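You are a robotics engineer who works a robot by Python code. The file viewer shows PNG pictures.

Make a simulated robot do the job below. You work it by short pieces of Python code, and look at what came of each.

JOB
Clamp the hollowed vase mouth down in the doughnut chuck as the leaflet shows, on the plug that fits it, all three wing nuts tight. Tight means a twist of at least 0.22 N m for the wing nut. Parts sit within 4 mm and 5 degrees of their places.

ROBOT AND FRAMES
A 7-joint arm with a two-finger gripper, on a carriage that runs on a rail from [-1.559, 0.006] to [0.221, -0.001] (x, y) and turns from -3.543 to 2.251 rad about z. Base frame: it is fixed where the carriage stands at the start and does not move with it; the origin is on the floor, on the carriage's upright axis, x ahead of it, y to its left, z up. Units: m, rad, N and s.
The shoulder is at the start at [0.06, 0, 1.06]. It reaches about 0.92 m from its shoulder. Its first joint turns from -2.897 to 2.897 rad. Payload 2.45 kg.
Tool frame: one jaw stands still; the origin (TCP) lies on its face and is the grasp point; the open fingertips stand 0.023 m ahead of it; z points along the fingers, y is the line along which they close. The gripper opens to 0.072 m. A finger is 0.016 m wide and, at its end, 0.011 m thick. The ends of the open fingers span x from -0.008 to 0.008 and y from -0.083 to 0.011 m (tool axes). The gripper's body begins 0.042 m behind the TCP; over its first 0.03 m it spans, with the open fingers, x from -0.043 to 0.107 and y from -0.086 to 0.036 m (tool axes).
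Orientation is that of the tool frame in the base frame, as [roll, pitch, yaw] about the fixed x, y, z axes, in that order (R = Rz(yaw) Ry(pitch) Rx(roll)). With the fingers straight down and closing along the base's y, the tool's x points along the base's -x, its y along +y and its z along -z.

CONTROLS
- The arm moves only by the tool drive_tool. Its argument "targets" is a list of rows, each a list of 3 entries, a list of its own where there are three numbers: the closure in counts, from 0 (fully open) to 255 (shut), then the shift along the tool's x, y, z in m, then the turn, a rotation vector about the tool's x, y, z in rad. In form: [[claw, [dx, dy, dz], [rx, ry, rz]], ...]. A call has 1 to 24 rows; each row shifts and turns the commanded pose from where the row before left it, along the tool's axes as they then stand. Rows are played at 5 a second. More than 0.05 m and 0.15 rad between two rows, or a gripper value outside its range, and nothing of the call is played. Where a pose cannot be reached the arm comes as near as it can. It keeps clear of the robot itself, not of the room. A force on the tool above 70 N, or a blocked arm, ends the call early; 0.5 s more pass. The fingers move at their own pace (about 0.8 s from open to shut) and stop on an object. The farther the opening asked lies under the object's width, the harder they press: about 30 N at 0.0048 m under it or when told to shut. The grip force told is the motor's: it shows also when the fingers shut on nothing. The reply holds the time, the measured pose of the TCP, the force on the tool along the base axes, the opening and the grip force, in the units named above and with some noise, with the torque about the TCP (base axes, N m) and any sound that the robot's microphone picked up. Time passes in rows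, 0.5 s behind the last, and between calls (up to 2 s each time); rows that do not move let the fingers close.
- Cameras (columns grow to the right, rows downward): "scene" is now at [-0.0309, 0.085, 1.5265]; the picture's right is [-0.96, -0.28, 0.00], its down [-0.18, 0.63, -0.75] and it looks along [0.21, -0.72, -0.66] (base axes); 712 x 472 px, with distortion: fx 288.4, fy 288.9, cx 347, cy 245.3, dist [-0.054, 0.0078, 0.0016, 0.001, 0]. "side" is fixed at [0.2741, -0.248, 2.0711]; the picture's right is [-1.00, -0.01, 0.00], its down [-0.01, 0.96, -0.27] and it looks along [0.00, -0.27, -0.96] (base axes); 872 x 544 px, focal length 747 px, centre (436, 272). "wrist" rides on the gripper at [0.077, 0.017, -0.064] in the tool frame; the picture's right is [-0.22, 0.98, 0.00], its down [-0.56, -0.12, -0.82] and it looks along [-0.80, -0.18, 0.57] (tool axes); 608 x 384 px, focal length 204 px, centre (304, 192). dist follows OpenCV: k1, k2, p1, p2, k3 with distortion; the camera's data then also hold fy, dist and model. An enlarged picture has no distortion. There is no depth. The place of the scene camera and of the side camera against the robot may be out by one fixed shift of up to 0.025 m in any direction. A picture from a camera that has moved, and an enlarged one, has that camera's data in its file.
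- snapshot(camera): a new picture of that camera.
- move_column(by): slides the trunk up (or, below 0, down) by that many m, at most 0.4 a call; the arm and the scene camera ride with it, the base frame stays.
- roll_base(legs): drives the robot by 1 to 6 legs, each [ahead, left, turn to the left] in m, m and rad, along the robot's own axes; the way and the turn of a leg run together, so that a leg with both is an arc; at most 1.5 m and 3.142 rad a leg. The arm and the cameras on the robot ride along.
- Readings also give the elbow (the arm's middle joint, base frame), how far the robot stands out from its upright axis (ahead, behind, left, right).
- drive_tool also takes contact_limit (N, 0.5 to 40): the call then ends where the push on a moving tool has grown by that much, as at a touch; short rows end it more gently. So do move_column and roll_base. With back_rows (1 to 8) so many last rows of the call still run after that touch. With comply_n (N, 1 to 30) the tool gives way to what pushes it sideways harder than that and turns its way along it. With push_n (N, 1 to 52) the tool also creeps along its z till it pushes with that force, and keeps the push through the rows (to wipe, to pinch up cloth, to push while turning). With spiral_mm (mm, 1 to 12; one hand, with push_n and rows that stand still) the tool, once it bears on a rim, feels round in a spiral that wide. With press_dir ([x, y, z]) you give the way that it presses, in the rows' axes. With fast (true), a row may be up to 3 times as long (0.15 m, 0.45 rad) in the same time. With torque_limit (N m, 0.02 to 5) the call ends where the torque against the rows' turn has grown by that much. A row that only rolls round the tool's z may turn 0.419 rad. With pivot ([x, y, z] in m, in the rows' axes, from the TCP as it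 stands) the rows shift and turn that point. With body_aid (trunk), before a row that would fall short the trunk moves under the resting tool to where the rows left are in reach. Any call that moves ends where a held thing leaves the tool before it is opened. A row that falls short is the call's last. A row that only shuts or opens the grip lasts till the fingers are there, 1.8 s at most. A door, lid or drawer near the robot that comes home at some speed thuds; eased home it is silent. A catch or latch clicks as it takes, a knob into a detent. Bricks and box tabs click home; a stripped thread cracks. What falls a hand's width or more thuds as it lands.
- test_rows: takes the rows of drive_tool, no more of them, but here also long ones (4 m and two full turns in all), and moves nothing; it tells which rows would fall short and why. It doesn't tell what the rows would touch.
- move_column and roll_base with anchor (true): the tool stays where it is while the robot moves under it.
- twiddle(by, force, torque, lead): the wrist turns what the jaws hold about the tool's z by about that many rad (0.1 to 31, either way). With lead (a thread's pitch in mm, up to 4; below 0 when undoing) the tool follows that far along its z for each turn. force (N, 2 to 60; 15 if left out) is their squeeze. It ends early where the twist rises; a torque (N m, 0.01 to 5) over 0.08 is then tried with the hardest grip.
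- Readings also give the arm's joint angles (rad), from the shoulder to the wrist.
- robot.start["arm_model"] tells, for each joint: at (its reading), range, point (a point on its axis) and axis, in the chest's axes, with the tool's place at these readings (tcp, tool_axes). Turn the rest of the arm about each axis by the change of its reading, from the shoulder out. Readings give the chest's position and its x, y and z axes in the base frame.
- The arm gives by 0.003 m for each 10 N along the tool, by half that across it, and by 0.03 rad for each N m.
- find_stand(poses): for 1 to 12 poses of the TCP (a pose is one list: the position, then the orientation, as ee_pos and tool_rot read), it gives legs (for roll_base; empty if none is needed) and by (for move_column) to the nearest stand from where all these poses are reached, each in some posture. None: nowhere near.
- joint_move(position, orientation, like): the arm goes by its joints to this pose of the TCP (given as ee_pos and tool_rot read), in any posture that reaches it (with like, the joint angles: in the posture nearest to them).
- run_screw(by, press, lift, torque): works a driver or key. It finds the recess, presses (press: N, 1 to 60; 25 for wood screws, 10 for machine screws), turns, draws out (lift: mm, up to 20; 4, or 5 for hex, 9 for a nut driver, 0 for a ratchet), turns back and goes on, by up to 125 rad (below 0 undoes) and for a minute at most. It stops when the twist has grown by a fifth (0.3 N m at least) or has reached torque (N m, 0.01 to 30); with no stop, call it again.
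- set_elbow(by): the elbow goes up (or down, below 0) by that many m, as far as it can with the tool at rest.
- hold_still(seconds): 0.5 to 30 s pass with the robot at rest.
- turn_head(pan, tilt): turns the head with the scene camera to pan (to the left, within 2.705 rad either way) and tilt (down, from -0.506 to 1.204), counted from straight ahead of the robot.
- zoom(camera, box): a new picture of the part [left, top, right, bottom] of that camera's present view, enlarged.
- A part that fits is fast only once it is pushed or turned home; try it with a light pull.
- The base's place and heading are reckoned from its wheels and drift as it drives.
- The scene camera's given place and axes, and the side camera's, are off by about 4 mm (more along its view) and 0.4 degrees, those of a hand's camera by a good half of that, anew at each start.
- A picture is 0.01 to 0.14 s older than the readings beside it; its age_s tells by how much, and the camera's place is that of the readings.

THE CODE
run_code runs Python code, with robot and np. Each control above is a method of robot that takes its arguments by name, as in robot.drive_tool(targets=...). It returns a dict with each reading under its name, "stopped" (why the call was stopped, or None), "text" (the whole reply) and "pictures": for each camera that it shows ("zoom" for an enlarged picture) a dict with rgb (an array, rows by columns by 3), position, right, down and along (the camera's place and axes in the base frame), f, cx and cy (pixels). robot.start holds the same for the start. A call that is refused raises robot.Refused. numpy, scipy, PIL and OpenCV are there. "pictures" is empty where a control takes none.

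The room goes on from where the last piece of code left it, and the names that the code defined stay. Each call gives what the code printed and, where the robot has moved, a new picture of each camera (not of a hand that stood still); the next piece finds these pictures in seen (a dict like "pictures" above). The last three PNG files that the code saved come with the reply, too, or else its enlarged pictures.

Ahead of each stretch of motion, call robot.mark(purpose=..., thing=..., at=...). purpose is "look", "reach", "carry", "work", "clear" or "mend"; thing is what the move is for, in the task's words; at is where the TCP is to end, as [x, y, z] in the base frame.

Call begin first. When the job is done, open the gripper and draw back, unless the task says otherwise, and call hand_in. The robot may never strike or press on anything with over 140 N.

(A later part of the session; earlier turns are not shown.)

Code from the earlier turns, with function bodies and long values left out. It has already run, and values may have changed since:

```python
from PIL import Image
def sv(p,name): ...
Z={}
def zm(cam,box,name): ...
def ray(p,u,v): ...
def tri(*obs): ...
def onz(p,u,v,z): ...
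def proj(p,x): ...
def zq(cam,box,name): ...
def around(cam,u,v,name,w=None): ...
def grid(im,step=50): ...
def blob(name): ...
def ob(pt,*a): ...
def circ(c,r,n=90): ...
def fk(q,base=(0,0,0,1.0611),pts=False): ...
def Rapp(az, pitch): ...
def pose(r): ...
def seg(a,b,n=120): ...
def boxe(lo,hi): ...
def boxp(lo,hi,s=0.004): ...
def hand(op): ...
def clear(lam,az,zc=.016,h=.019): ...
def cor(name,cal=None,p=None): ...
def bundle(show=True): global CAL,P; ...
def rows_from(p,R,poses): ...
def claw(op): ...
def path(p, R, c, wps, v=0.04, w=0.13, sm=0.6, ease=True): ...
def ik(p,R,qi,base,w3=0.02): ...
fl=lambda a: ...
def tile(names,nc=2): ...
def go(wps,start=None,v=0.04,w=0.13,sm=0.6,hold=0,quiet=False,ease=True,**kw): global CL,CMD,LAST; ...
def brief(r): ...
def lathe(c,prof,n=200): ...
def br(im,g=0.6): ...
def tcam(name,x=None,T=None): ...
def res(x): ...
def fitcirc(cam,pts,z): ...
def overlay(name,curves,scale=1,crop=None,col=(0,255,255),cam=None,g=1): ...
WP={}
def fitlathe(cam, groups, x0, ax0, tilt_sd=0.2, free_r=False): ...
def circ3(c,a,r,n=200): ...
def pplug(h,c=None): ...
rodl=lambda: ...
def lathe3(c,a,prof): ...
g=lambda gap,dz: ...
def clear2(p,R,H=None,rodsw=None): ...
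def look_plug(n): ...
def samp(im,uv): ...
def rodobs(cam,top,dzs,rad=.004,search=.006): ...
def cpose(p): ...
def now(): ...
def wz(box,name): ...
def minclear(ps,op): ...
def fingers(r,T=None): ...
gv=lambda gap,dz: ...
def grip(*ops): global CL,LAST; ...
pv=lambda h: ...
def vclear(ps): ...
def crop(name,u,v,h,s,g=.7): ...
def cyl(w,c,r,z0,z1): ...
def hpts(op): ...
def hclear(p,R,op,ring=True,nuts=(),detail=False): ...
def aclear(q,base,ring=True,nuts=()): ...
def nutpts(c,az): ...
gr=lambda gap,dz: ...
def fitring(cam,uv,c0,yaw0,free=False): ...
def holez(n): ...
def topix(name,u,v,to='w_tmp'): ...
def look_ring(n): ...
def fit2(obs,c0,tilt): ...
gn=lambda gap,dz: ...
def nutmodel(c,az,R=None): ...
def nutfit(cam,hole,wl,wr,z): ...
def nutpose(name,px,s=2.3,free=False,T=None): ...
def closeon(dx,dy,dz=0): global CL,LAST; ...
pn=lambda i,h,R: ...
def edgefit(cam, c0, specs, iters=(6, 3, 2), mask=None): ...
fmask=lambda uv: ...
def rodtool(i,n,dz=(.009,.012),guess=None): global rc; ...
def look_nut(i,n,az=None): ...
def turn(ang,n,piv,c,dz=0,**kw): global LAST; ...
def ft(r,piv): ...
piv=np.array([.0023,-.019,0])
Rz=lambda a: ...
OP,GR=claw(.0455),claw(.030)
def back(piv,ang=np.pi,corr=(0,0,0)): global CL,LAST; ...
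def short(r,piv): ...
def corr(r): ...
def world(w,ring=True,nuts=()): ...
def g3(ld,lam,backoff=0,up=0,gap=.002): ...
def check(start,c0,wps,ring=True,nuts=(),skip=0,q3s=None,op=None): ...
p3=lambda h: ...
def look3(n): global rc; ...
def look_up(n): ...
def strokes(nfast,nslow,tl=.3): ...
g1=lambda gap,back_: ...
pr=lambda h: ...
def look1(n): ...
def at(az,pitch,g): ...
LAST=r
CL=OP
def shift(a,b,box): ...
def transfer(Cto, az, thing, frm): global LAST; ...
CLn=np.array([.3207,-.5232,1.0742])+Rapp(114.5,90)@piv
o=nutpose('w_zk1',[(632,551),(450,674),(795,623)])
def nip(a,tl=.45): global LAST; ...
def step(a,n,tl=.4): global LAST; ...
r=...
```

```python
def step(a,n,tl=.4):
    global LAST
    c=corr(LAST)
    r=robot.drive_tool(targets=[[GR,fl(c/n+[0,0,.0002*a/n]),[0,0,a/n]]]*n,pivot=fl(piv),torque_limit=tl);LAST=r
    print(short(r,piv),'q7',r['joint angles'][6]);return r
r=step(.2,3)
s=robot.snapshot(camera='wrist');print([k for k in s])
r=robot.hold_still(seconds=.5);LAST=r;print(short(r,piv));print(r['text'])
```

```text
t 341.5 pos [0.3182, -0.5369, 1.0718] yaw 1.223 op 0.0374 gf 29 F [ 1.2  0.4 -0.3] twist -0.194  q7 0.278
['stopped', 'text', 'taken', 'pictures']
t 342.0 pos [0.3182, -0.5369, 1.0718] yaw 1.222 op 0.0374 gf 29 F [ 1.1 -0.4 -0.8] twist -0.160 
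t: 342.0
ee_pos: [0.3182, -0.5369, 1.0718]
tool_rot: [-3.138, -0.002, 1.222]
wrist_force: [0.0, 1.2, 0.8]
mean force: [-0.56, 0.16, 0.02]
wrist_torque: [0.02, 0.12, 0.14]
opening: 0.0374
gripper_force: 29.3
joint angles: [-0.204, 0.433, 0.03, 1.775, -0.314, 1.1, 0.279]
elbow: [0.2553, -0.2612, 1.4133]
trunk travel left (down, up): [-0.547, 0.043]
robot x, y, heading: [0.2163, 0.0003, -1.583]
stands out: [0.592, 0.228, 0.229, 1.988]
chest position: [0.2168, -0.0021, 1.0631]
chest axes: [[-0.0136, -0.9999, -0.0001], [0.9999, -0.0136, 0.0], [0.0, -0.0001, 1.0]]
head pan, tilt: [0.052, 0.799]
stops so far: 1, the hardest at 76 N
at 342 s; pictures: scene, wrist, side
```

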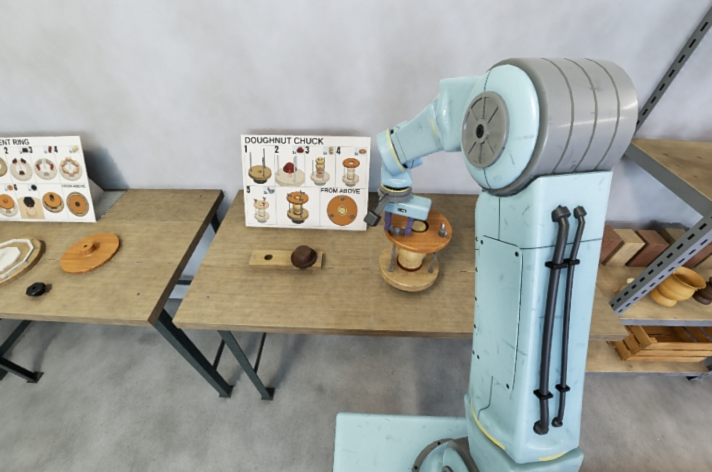

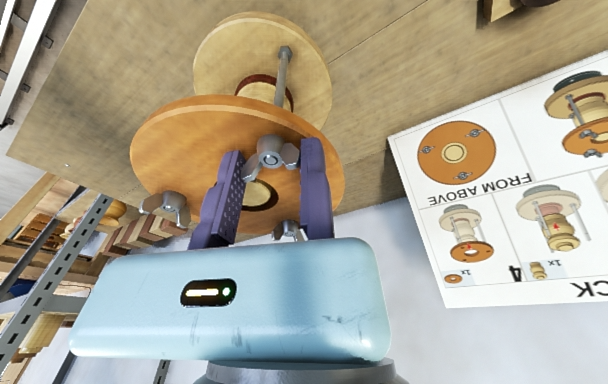

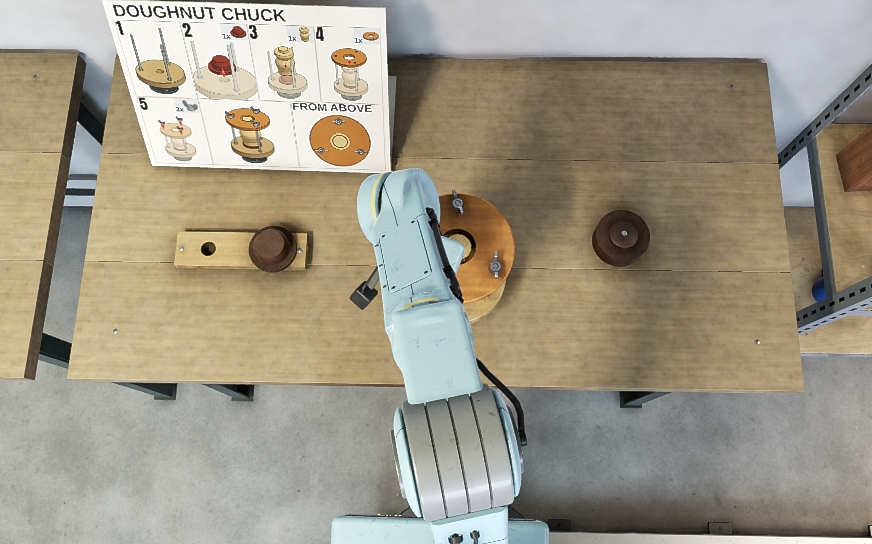

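```python
cz=look_up('k5')
Image.fromarray(np.hstack([Z[k]['rgb'][120:340,150:430] for k in ('w_zk3','w_zk4','w_zk5')])).resize((1680,440),Image.LANCZOS).save('b.png')
zq('scene',[378,195,458,255],'c_lv11')
Image.fromarray(np.hstack([Z['c_lv10']['rgb'],Z['c_lv11']['rgb']])).save('c.png')
bx={'nutRwing':(530,215,570,270),'foot':(370,215,425,290),'ringR':(590,230,630,330),'ringFront':(300,410,460,465),'rodLlow':(140,400,190,470),'rodRlow':(480,440,525,472)}
for a,b in (('c_lv1','c_lv10'),('c_lv10','c_lv11')):
    print(a,b,{k:shift(a,b,v).tolist() for k,v in bx.items()})
```

```text
c_lv1 c_lv10 {'nutRwing': [-0.56, -49.07], 'foot': [-1.59, 5.34], 'ringR': [-2.38, 4.4], 'ringFront': [-1.92, 5.27], 'rodLlow': [-0.48, 4.29], 'rodRlow': [-1.04, 4.61]}
c_lv10 c_lv11 {'nutRwing': [0.41, 0.44], 'foot': [0.31, 0.54], 'ringR': [0.37, 0.42], 'ringFront': [0.43, 0.46], 'rodLlow': [0.5, 0.58], 'rodRlow': [0.36, 0.42]}
at 342 s; pictures: a.png, b.png, c.png
```

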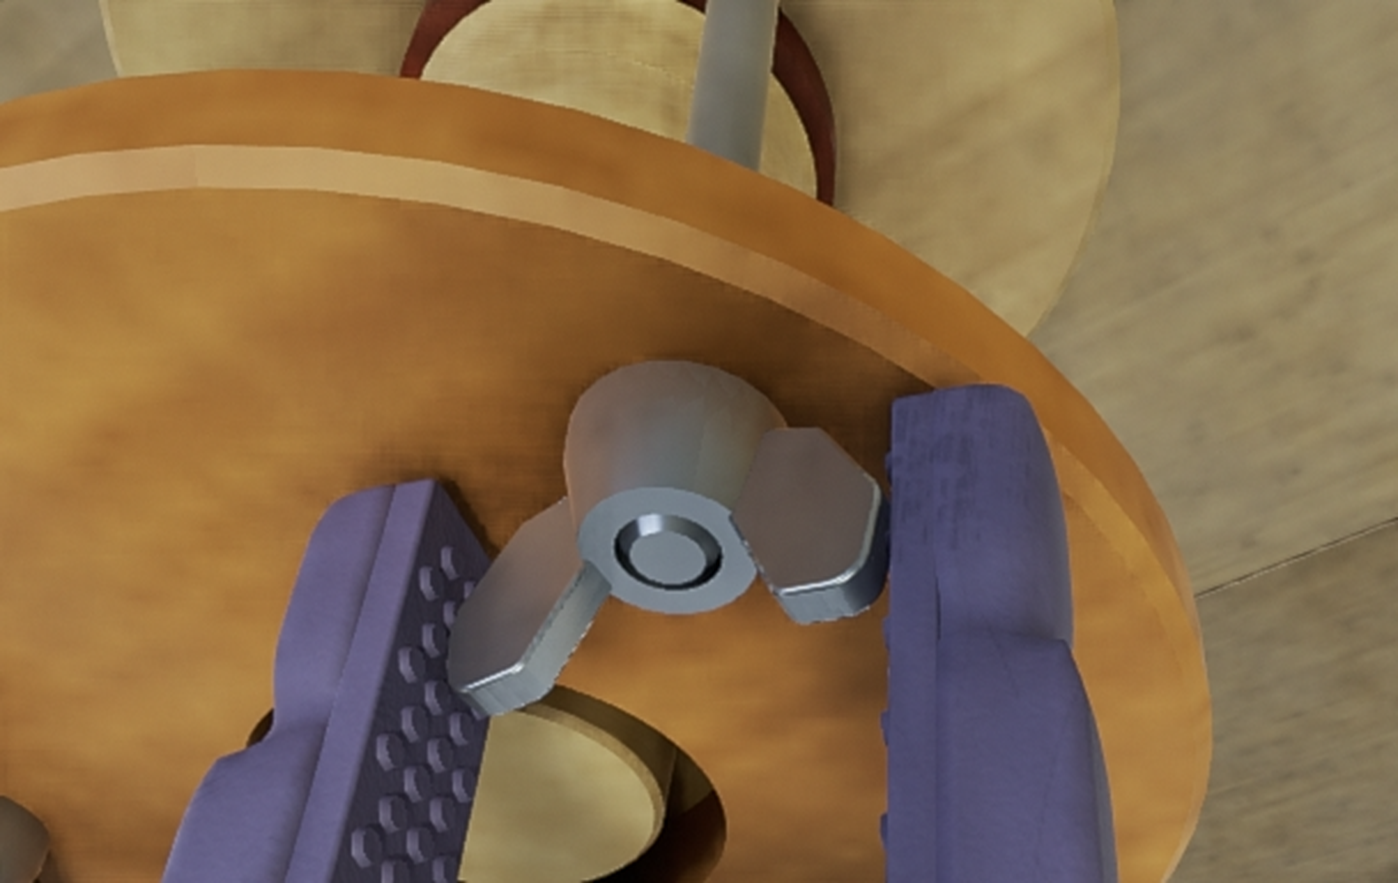

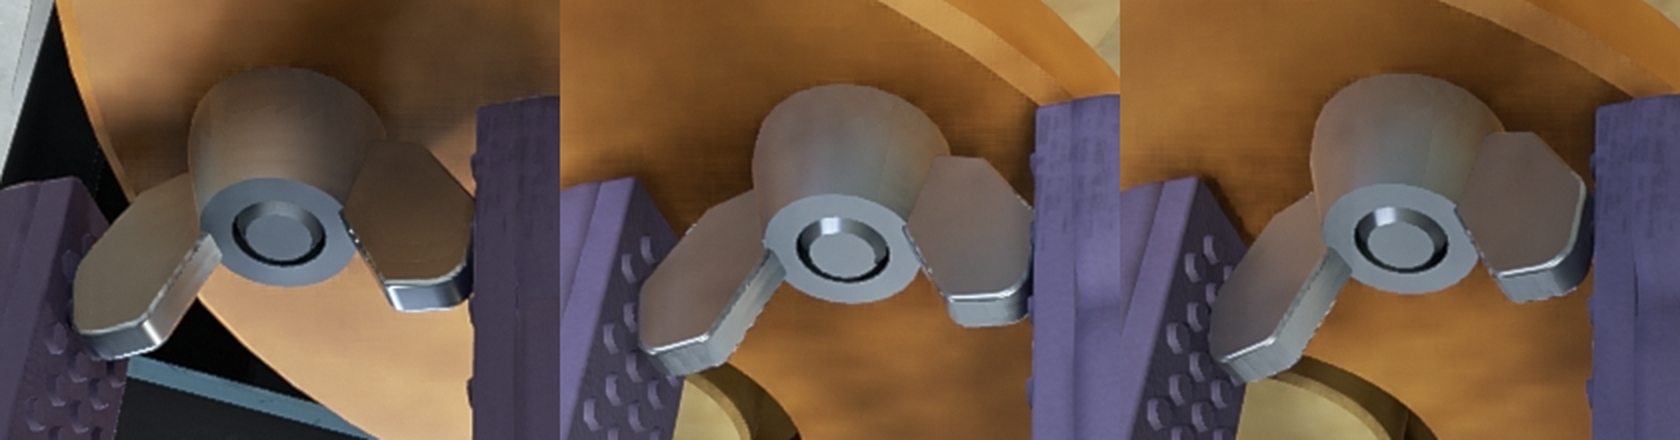

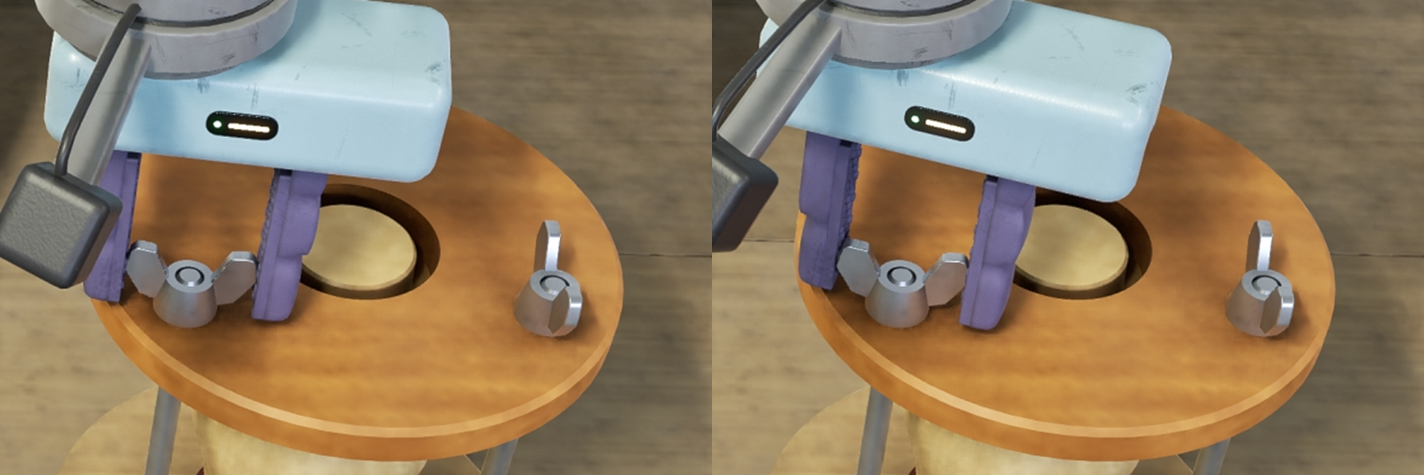

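```python
o=nutpose('w_zk5',[(668,550),(510,692),(818,606)]);print(o)
o4=nutpose('w_zk4',[(669,562),(490,687),(830,634)]);print(o4)
p1,R1=now();azw=(o[1]+90)%180;print(azw);assert 74<azw<83
C1=p1+R1@piv+[0,0,.0005];pivW=np.array([.0023,-.011,0]);CW=claw(.022)
def wp(C,az,gy,c,h=0):
    R=Rapp(az,90);return (C+[0,0,h]-R@[.0023,-gy,0],R,c)
grip(.0455)
r=go([wp(C1,76,.0225,OP),wp(C1,azw+45,.0225,OP),wp(C1,azw+57,.018,claw(.036)),wp(C1,azw+57,.011,CW)],start=(p1,R1),v=.004,w=.14,sm=.3)
cz=look_up('k6');around('scene',397,225,'c_a',w=36);Image.fromarray(Z['c_a']['rgb']).save('b.png')
```

```text
(array([ 0.2991, -0.5322,  1.0434]), -9.996119281786248, array([-0.0003, -0.02  ,  0.0293]), array([ 0.7433,  2.5352, -0.9449, -0.7703,  0.195 , -1.6122]))
(array([ 0.3004, -0.531 ,  1.0456]), -7.663463477620116, array([ 0.0009, -0.0195,  0.0271]), array([-0.0525,  1.4903, -0.3426, -0.5339,  0.376 , -0.8766]))
80.00388071821375
t: 342.8; ee_pos: [0.3202, -0.5368, 1.0738]; tool_rot: [-3.137, -0.002, 1.211]; wrist_force: [1.2, -0.2, 0.0]; mean force: [0.62, 0.01, -0.81]; wrist_torque: [0.0, -0.02, -0.01]; opening: 0.0455; gripper_force: 0.0; joint angles: [-0.206, 0.433, 0.028, 1.772, -0.314, 1.103, 0.286]; joints allow a turn about the tool's z of: [4.712, -3.84]; stops so far: 1, the hardest at 76 N
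12 rows; t: 346.0; ee_pos: [0.3118, -0.5212, 1.0729]; tool_rot: [-3.141, -0.005, 2.379]; wrist_force: [0.1, -0.4, 0.5]; wrist_torque: [0.0, -0.01, 0.03]; opening: 0.0219; gripper_force: 0.1; joint angles: [-0.003, 0.405, 0.283, 1.841, -0.435, 1.073, -0.761]; joints allow a turn about the tool's z of: [5.934, -2.618]; stops so far: 1, the hardest at 76 N 
 err [ 0.0016  0.0027 -0.0003] [ 0.003   0.004  -0.0122]
at 346 s; pictures: scene, wrist, side, a.png, b.png
```

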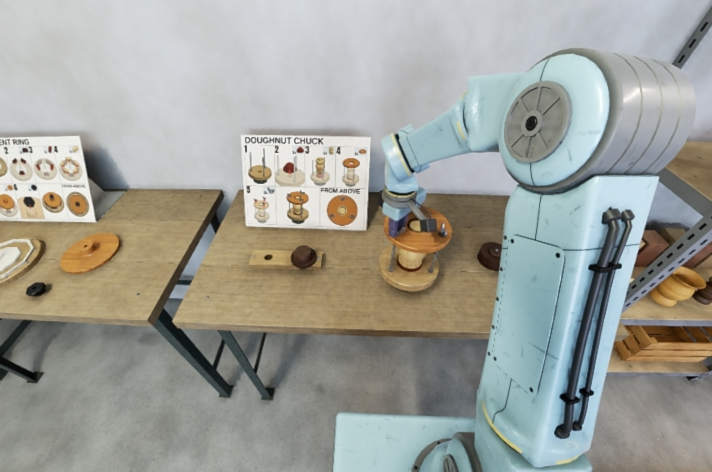

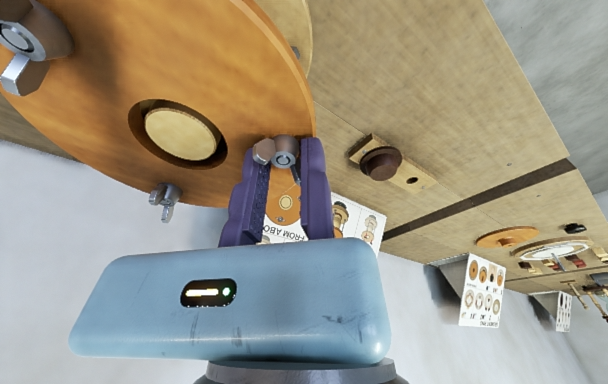

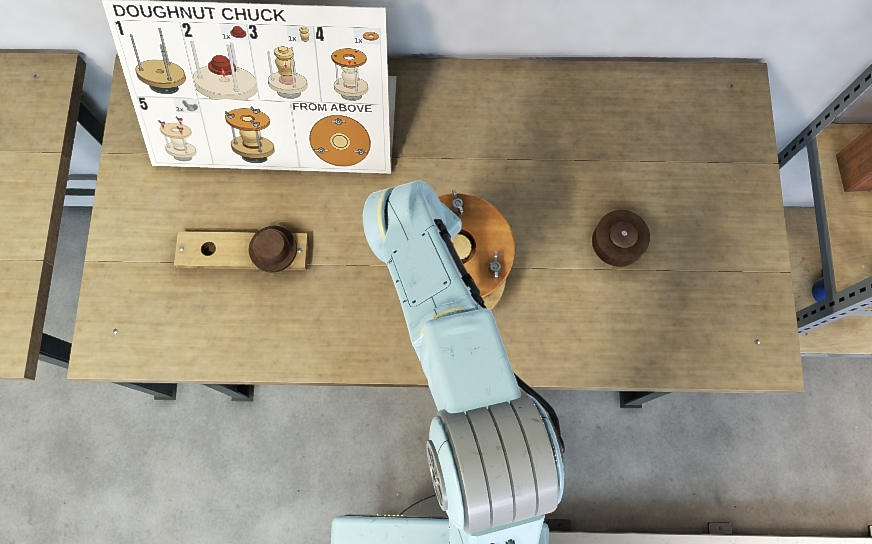

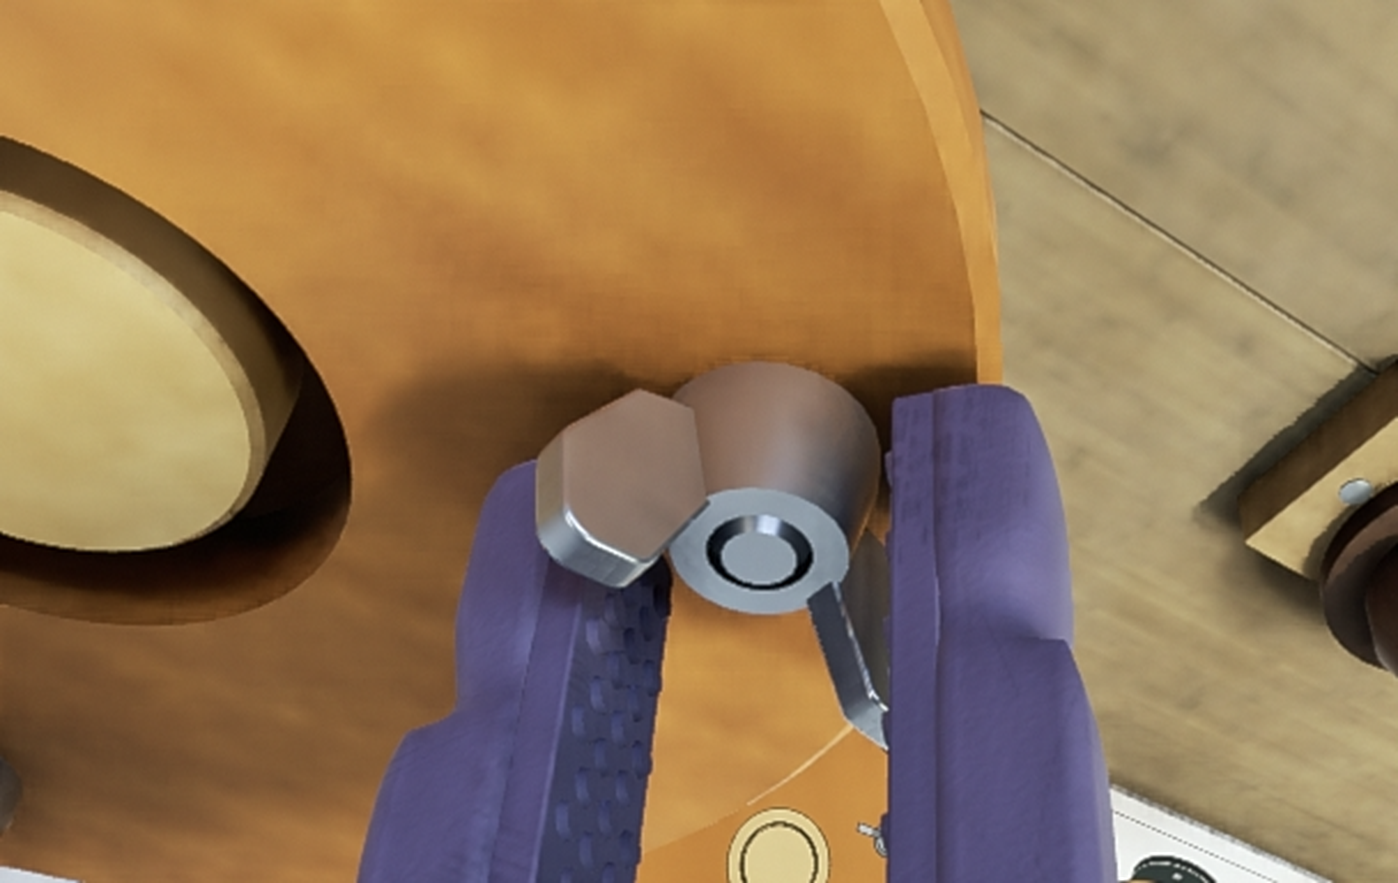

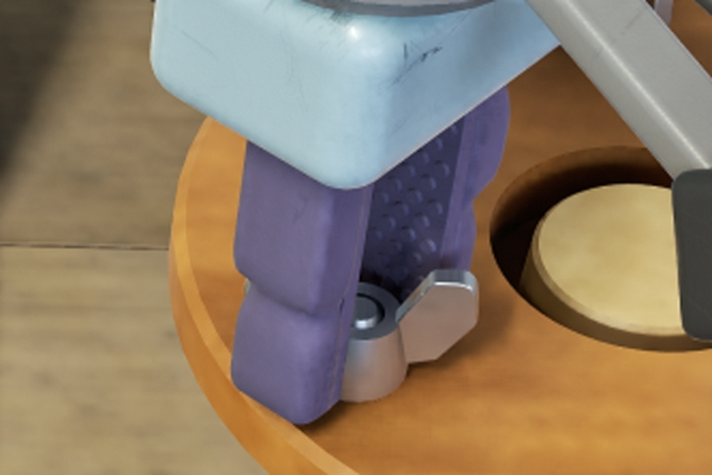

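```python
def wstep(a,n,tl=.5,d=(0,0,0)):
    global LAST
    c=np.clip(corr(LAST)*[1,1,0],-.0008,.0008)+d
    r=robot.drive_tool(targets=[[CW,fl(c/n),[0,0,a/n]]]*n,pivot=fl(pivW),torque_limit=tl);LAST=r
    print(short(r,pivW));return r
def heard(r):return [l for l in r['text'].split('\n') if any(w in l.lower() for w in ('sound','heard','crack','click','thud','microphone'))]
r=wstep(.2,3,d=(-.0004,-.0006,0))
for k in range(5):
    if r['stopped'] or heard(r) or ft(r,pivW)[3]<-.32 or np.linalg.norm(r['wrist_force'])>20:break
    r=wstep(.06,2)
print(heard(r))
cz=look_up('k7');around('scene',397,225,'c_b',w=36);Image.fromarray(np.hstack([Z['c_a']['rgb'],Z['c_b']['rgb']])).save('b.png')
```

```text
t 346.9 pos [0.3125, -0.5223, 1.0735] yaw 2.186 op 0.0219 gf 0 F [5.7 1.3 0.3] twist -0.086 
t 347.6 pos [0.3129, -0.5222, 1.0734] yaw 2.129 op 0.0222 gf 2 F [ 3.8  1.2 -2. ] twist -0.225 
t 348.4 pos [0.3133, -0.5229, 1.0733] yaw 2.071 op 0.0227 gf 3 F [ 4.   3.1 -0.1] twist -0.382 
[]
at 348 s; pictures: scene, wrist, side, a.png, b.png
```

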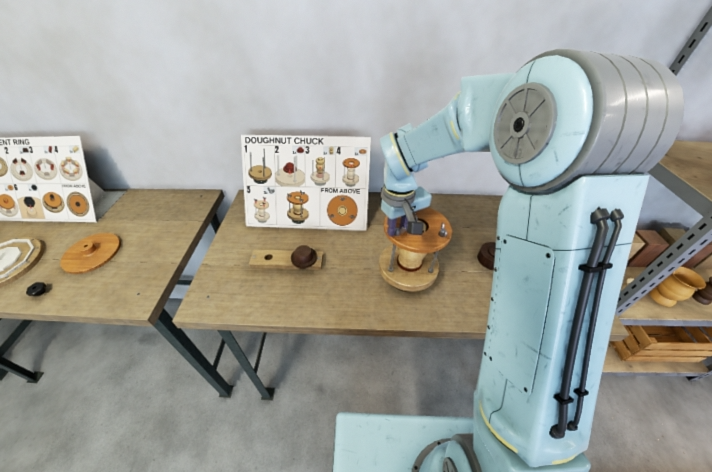

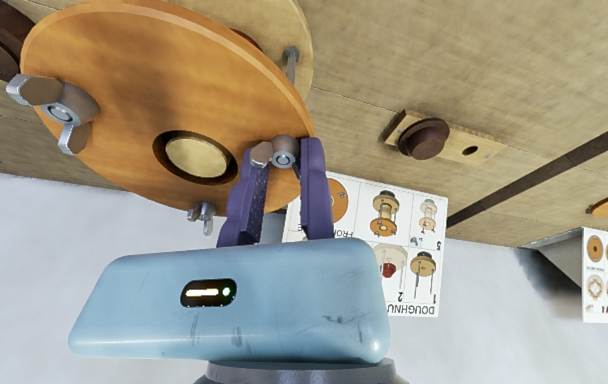

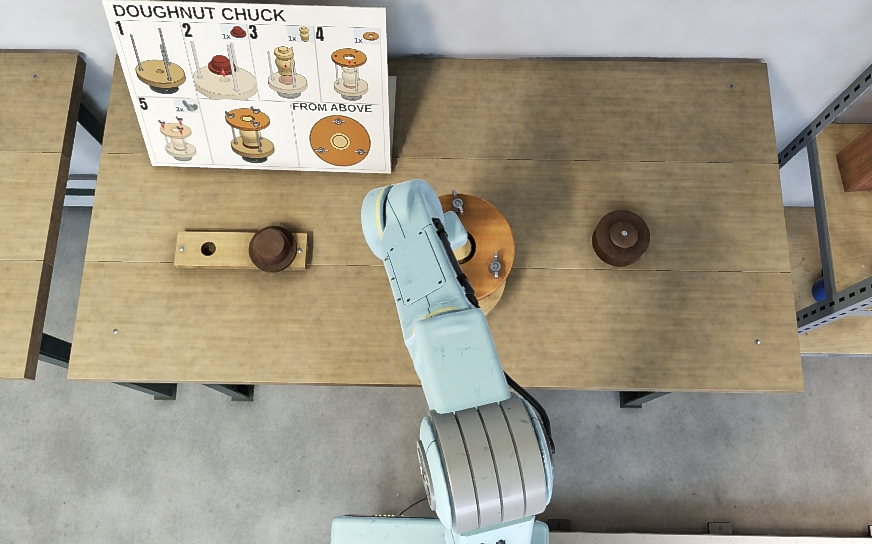

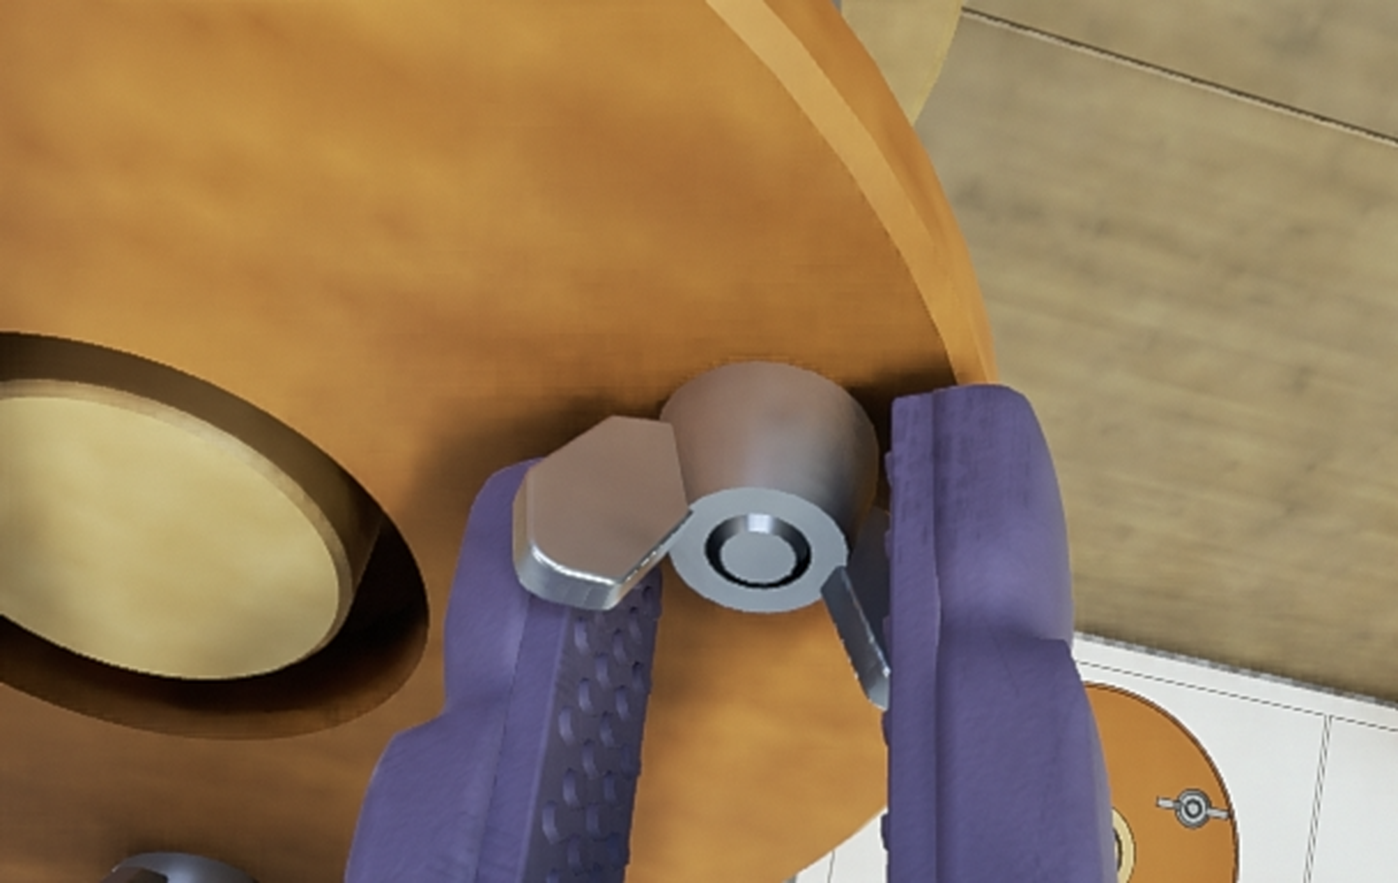

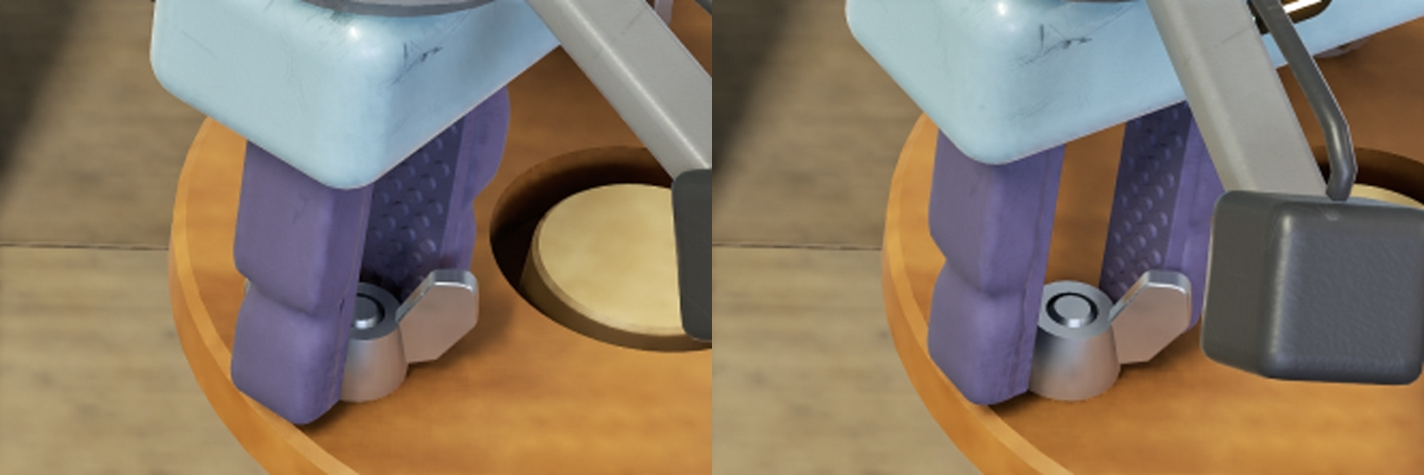

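```python
def hop(Cto,az,frm,thing):
    p1,R1=pose(LAST);az1=np.degrees(np.arctan2(R1[1,0],R1[0,0]));C1=p1+R1@pivW;c=claw(.028)
    wps=[wp(C1,az1+9,.012,c,.001),wp(C1,az1+13,.014,c,.026),wp((C1+Cto)/2,(az1+13+az)/2,.014,c,.038),wp(Cto,az,.014,c,.028),wp(Cto,az,.014,c,.021)]
    h,a=check(wps[1][:2],c,wps[2:4],nuts=(0,1,2));assert h>7 and a>30
    robot.mark(purpose='clear',thing=frm,at=fl(wps[1][0]))
    ps=path(p1,R1,CL,wps,.012,.1,.4);rows=rows_from(p1,R1,ps)
    robot.mark(purpose='reach',thing=thing,at=fl(wp(Cto,az,.011,c)[0]))
    r=go(wps,start=(p1,R1),v=.012,w=.1,sm=.4);assert not r['stopped'];return r
r=hop(np.array([.248,-.6205,1.0738]),84,'wing nut on the left rod','wing nut on the far rod')
cz=look_up('f1')
```

```text
q3 0.213 arm 107.7 q [ 0.04  0.58  0.21  1.41 -0.51  1.37 -0.11]
hand [11.1, 12.5] 11.1
16 rows; t: 352.4; ee_pos: [0.2603, -0.6244, 1.0933]; tool_rot: [3.139, -0.003, 1.464]; wrist_force: [0.0, 0.1, -0.3]; wrist_torque: [0.02, 0.02, 0.02]; opening: 0.0284; gripper_force: 0.0; joint angles: [-0.056, 0.588, 0.052, 1.424, -0.405, 1.337, -0.168]; joints allow a turn about the tool's z of: [4.887, -3.142]; stops so far: 1, the hardest at 76 N 
 err [-0.0014 -0.0001 -0.0015] [ 0.0027 -0.0029 -0.0021]
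at 352 s; pictures: scene, wrist, side, a.png
```

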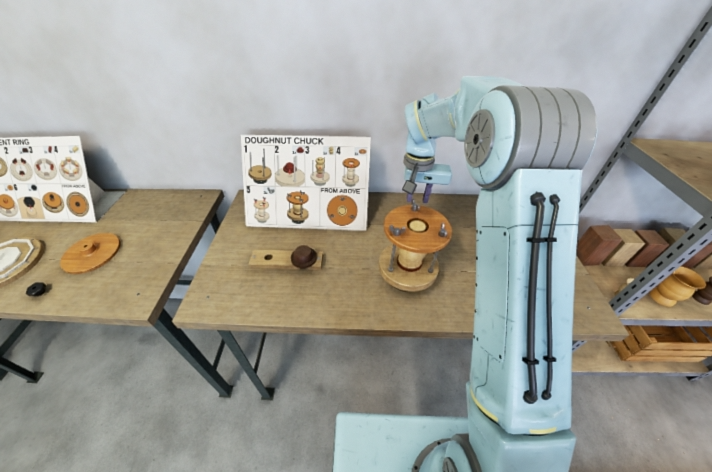

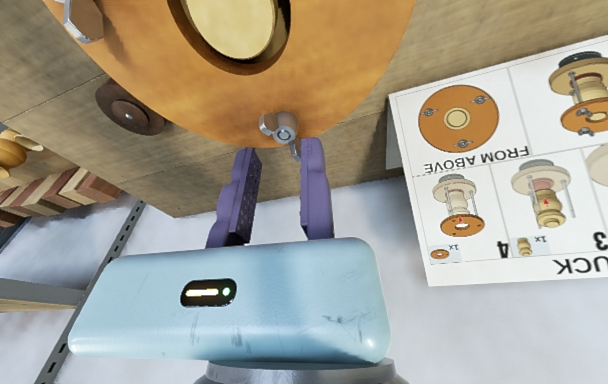

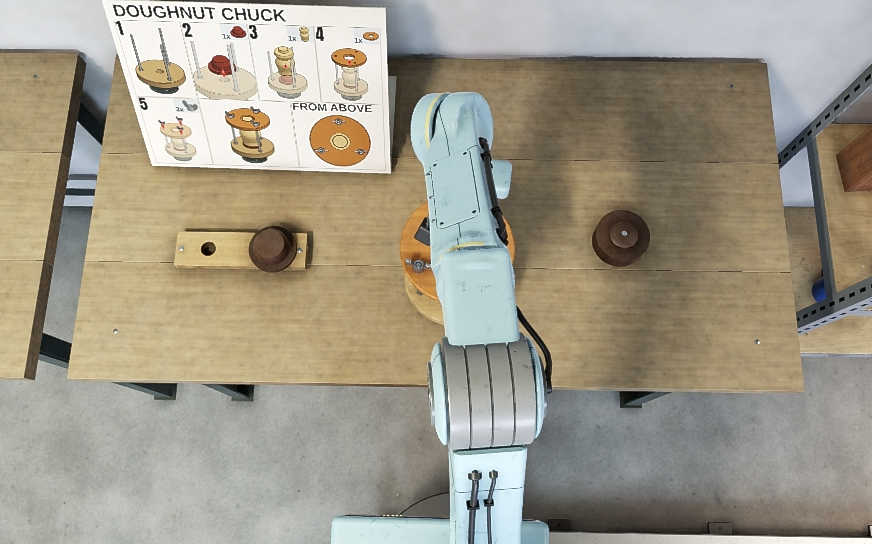

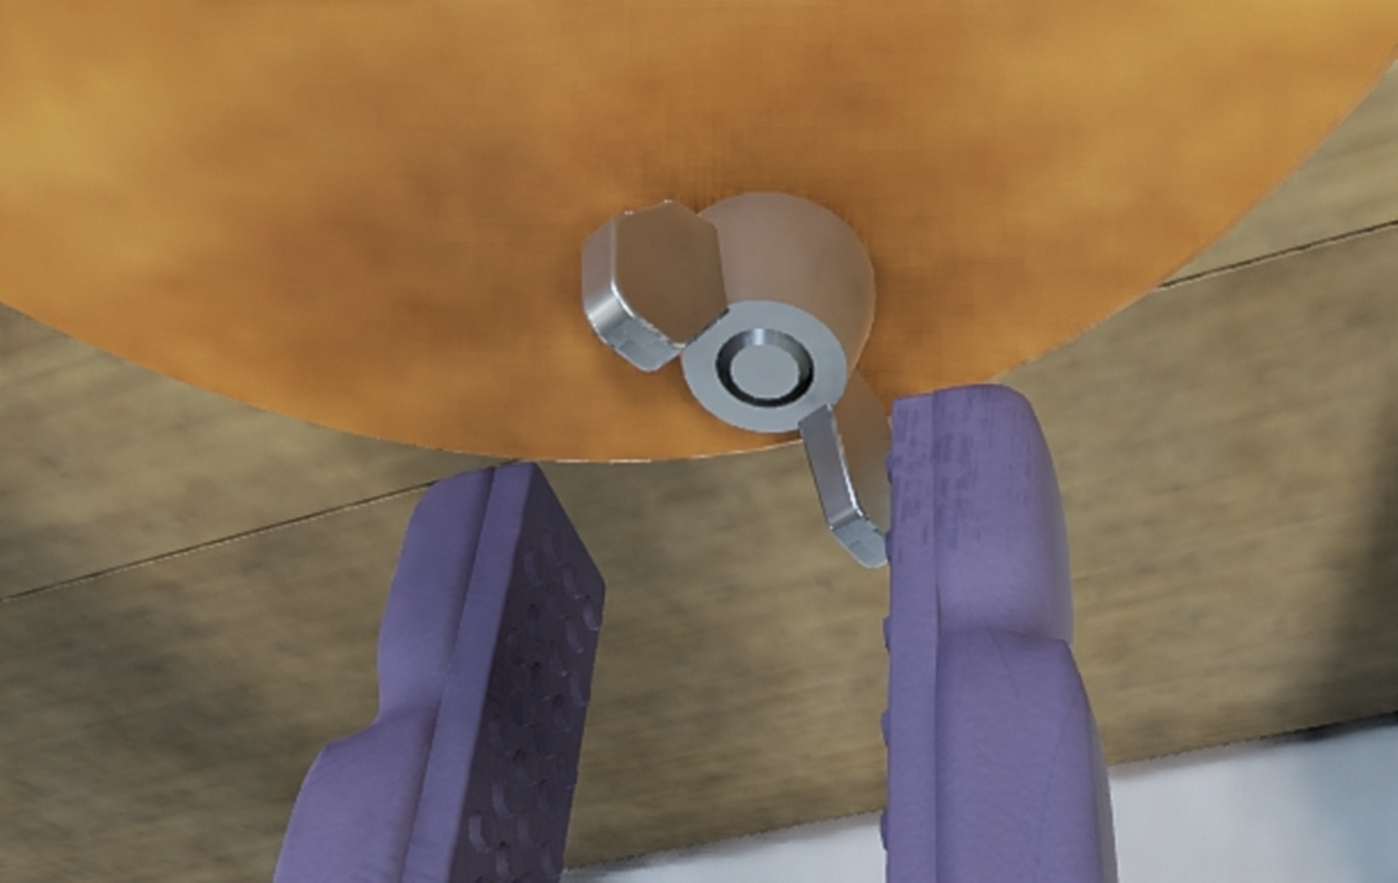

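```python
def hub_t(name,px,z):return onz(tcam(name),px[0]/2.3,px[1]/2.3,z)
ref=hub_t('w_zk7',(759,550),.0155);print('ref',ref,WP['w_zk7'][0])
rod=rodtool(0,'f1',guess=np.array([.246,-.562,1.046]));p1,R1=now()
rt=R1.T@(rod-p1);dz=LAST['ee_pos'][2]-1.0733
h=hub_t('w_zf1',(765,367),.0155+dz);print(h,rt,nutpose('w_zf1',[(765,367),(638,343),(862,545)]))
d=h-ref;print(d);assert np.abs(d[:2]-[0,-.003]).max()<.004
C1=p1+R1@(pivW+d)+[0,0,.0005]
r=go([wp(C1,83,.0138,claw(.028),.012),wp(C1,81,.0125,claw(.025),.003),wp(C1,77,.011,CW)],start=(p1,R1),v=.005,contact_limit=5)
cz=look_up('f2');around('scene',416,205,'c_a',w=36);Image.fromarray(Z['c_a']['rgb']).save('b.png')
```

```text
ref [ 0.001  -0.0119  0.0155] [ 0.3127 -0.5247  1.0734]
tcp [ 0.2597 -0.6256  1.0948] ring [ 0.2471 -0.5618  1.0452] 103 0.22 rod in tool [ 0.0002 -0.0132  0.0366]
[ 0.0029 -0.012   0.0355] [ 0.0002 -0.0132  0.0366] (array([ 0.2475, -0.6225,  1.0467]), -71.42670723803677, array([ 0.0016, -0.0125,  0.0481]), array([-0.0322,  1.9714, -0.2331, -1.2079,  0.3023, -0.6253]))
[ 0.0018 -0.0001  0.02  ]
6 rows; t: 354.0; ee_pos: [0.2602, -0.6258, 1.075]; tool_rot: [3.137, 0.003, 1.344]; wrist_force: [0.1, -0.1, 0.4]; wrist_torque: [-0.02, -0.01, 0.05]; opening: 0.0224; gripper_force: 0.0; joint angles: [-0.073, 0.604, 0.024, 1.459, -0.363, 1.265, -0.038]; joints allow a turn about the tool's z of: [4.887, -3.316]; stops so far: 1, the hardest at 76 N 
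 err [ 0.0009 -0.0009 -0.0003] [-0.004  -0.0038  0.0001]
at 354 s; pictures: scene, wrist, side, a.png, b.png
```

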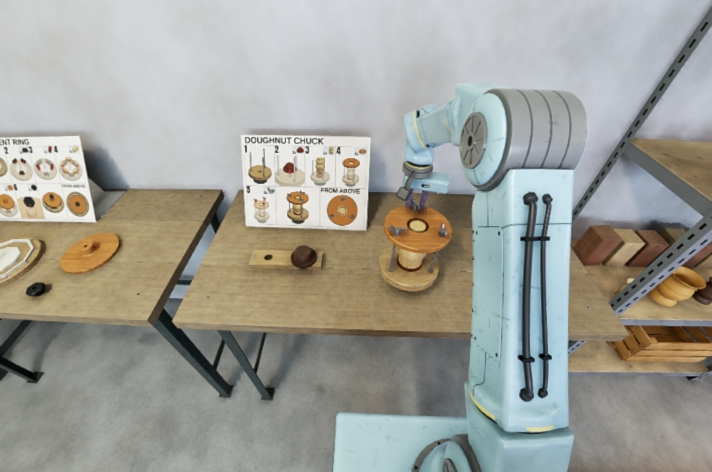

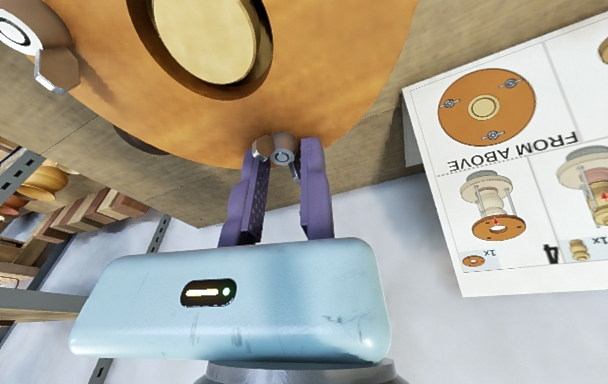

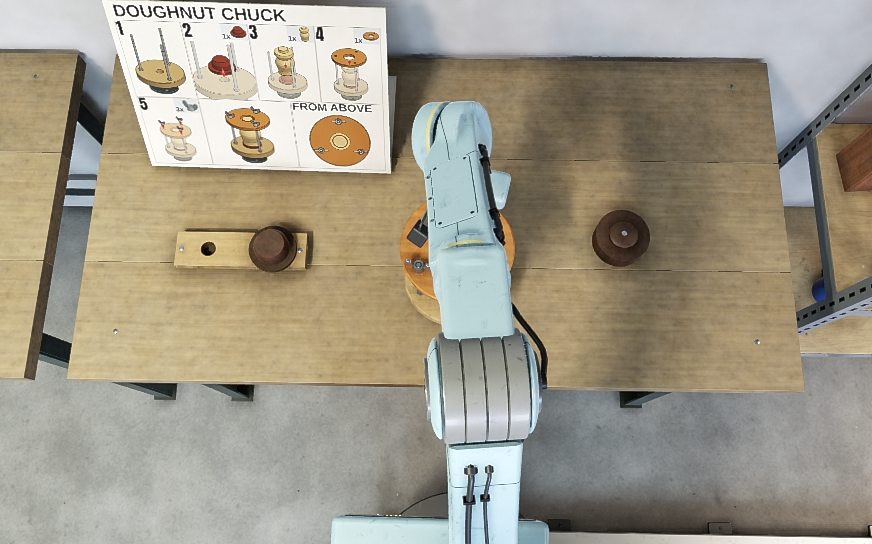

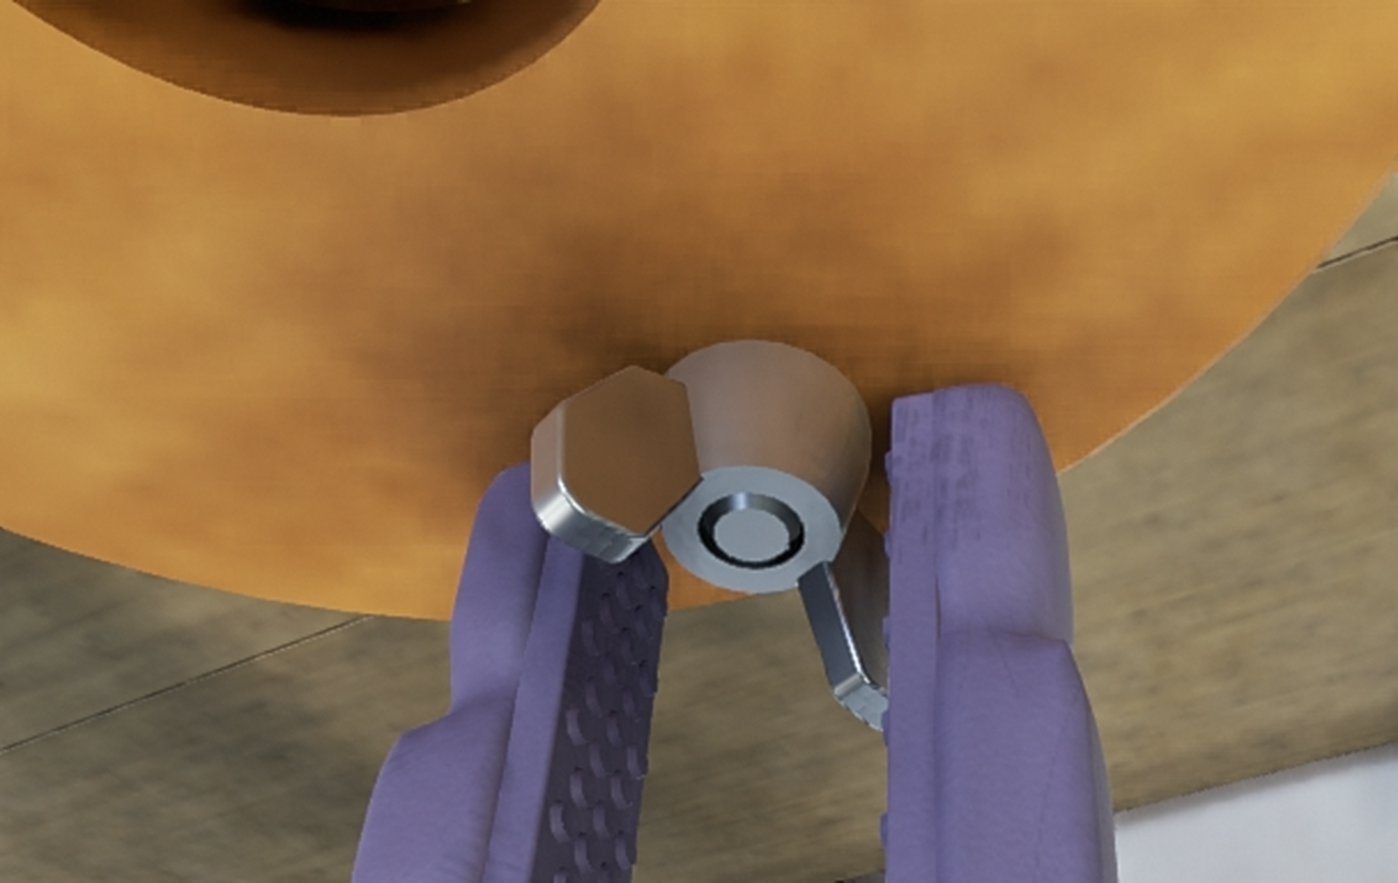

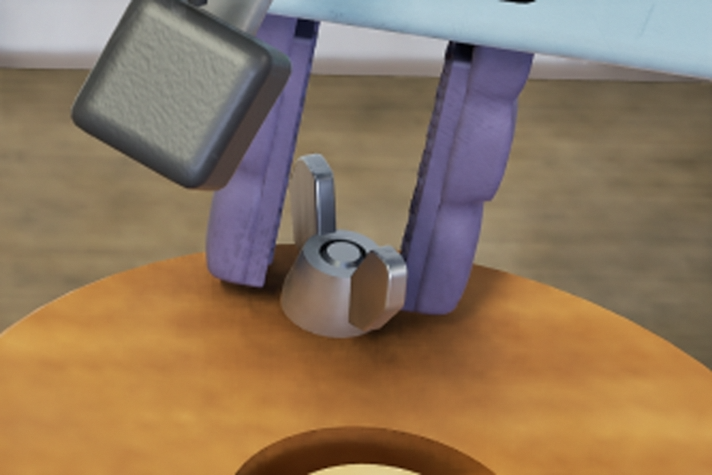

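```python
robot.mark(purpose='work',thing='wing nut on the far rod',at=fl(pose(LAST)[0]))
def tighten(d,a0=.27):
    r=wstep(a0,4,d=d)
    for k in range(12):
        T=-ft(r,pivW)[3]
        if r['stopped'] or heard(r) or T>.33 or np.linalg.norm(r['wrist_force'])>20:break
        r=wstep(.12 if T<.15 else .08 if T<.24 else .05,2)
    print(heard(r));return r
r=tighten((.0008,-.0005,.0005))
cz=look_up('f3');around('scene',416,205,'c_b',w=36);Image.fromarray(np.hstack([Z['c_a']['rgb'],Z['c_b']['rgb']])).save('b.png')
```

```text
t 355.0 pos [0.2587, -0.628, 1.074] yaw 1.076 op 0.0226 gf 1 F [0.4 1.6 0.4] twist -0.118 
t 356.4 pos [0.2573, -0.628, 1.0752] yaw 0.955 op 0.0242 gf 0 F [-0.5 -0.  -0.7] twist 0.006 
t 357.2 pos [0.2568, -0.6285, 1.0753] yaw 0.837 op 0.0221 gf 4 F [3.6 0.1 0. ] twist -0.120 
t 357.9 pos [0.2559, -0.629, 1.0745] yaw 0.725 op 0.0221 gf 3 F [ 0.   2.7 -0.7] twist -0.336 
[]
at 358 s; pictures: scene, wrist, side, a.png, b.png
```

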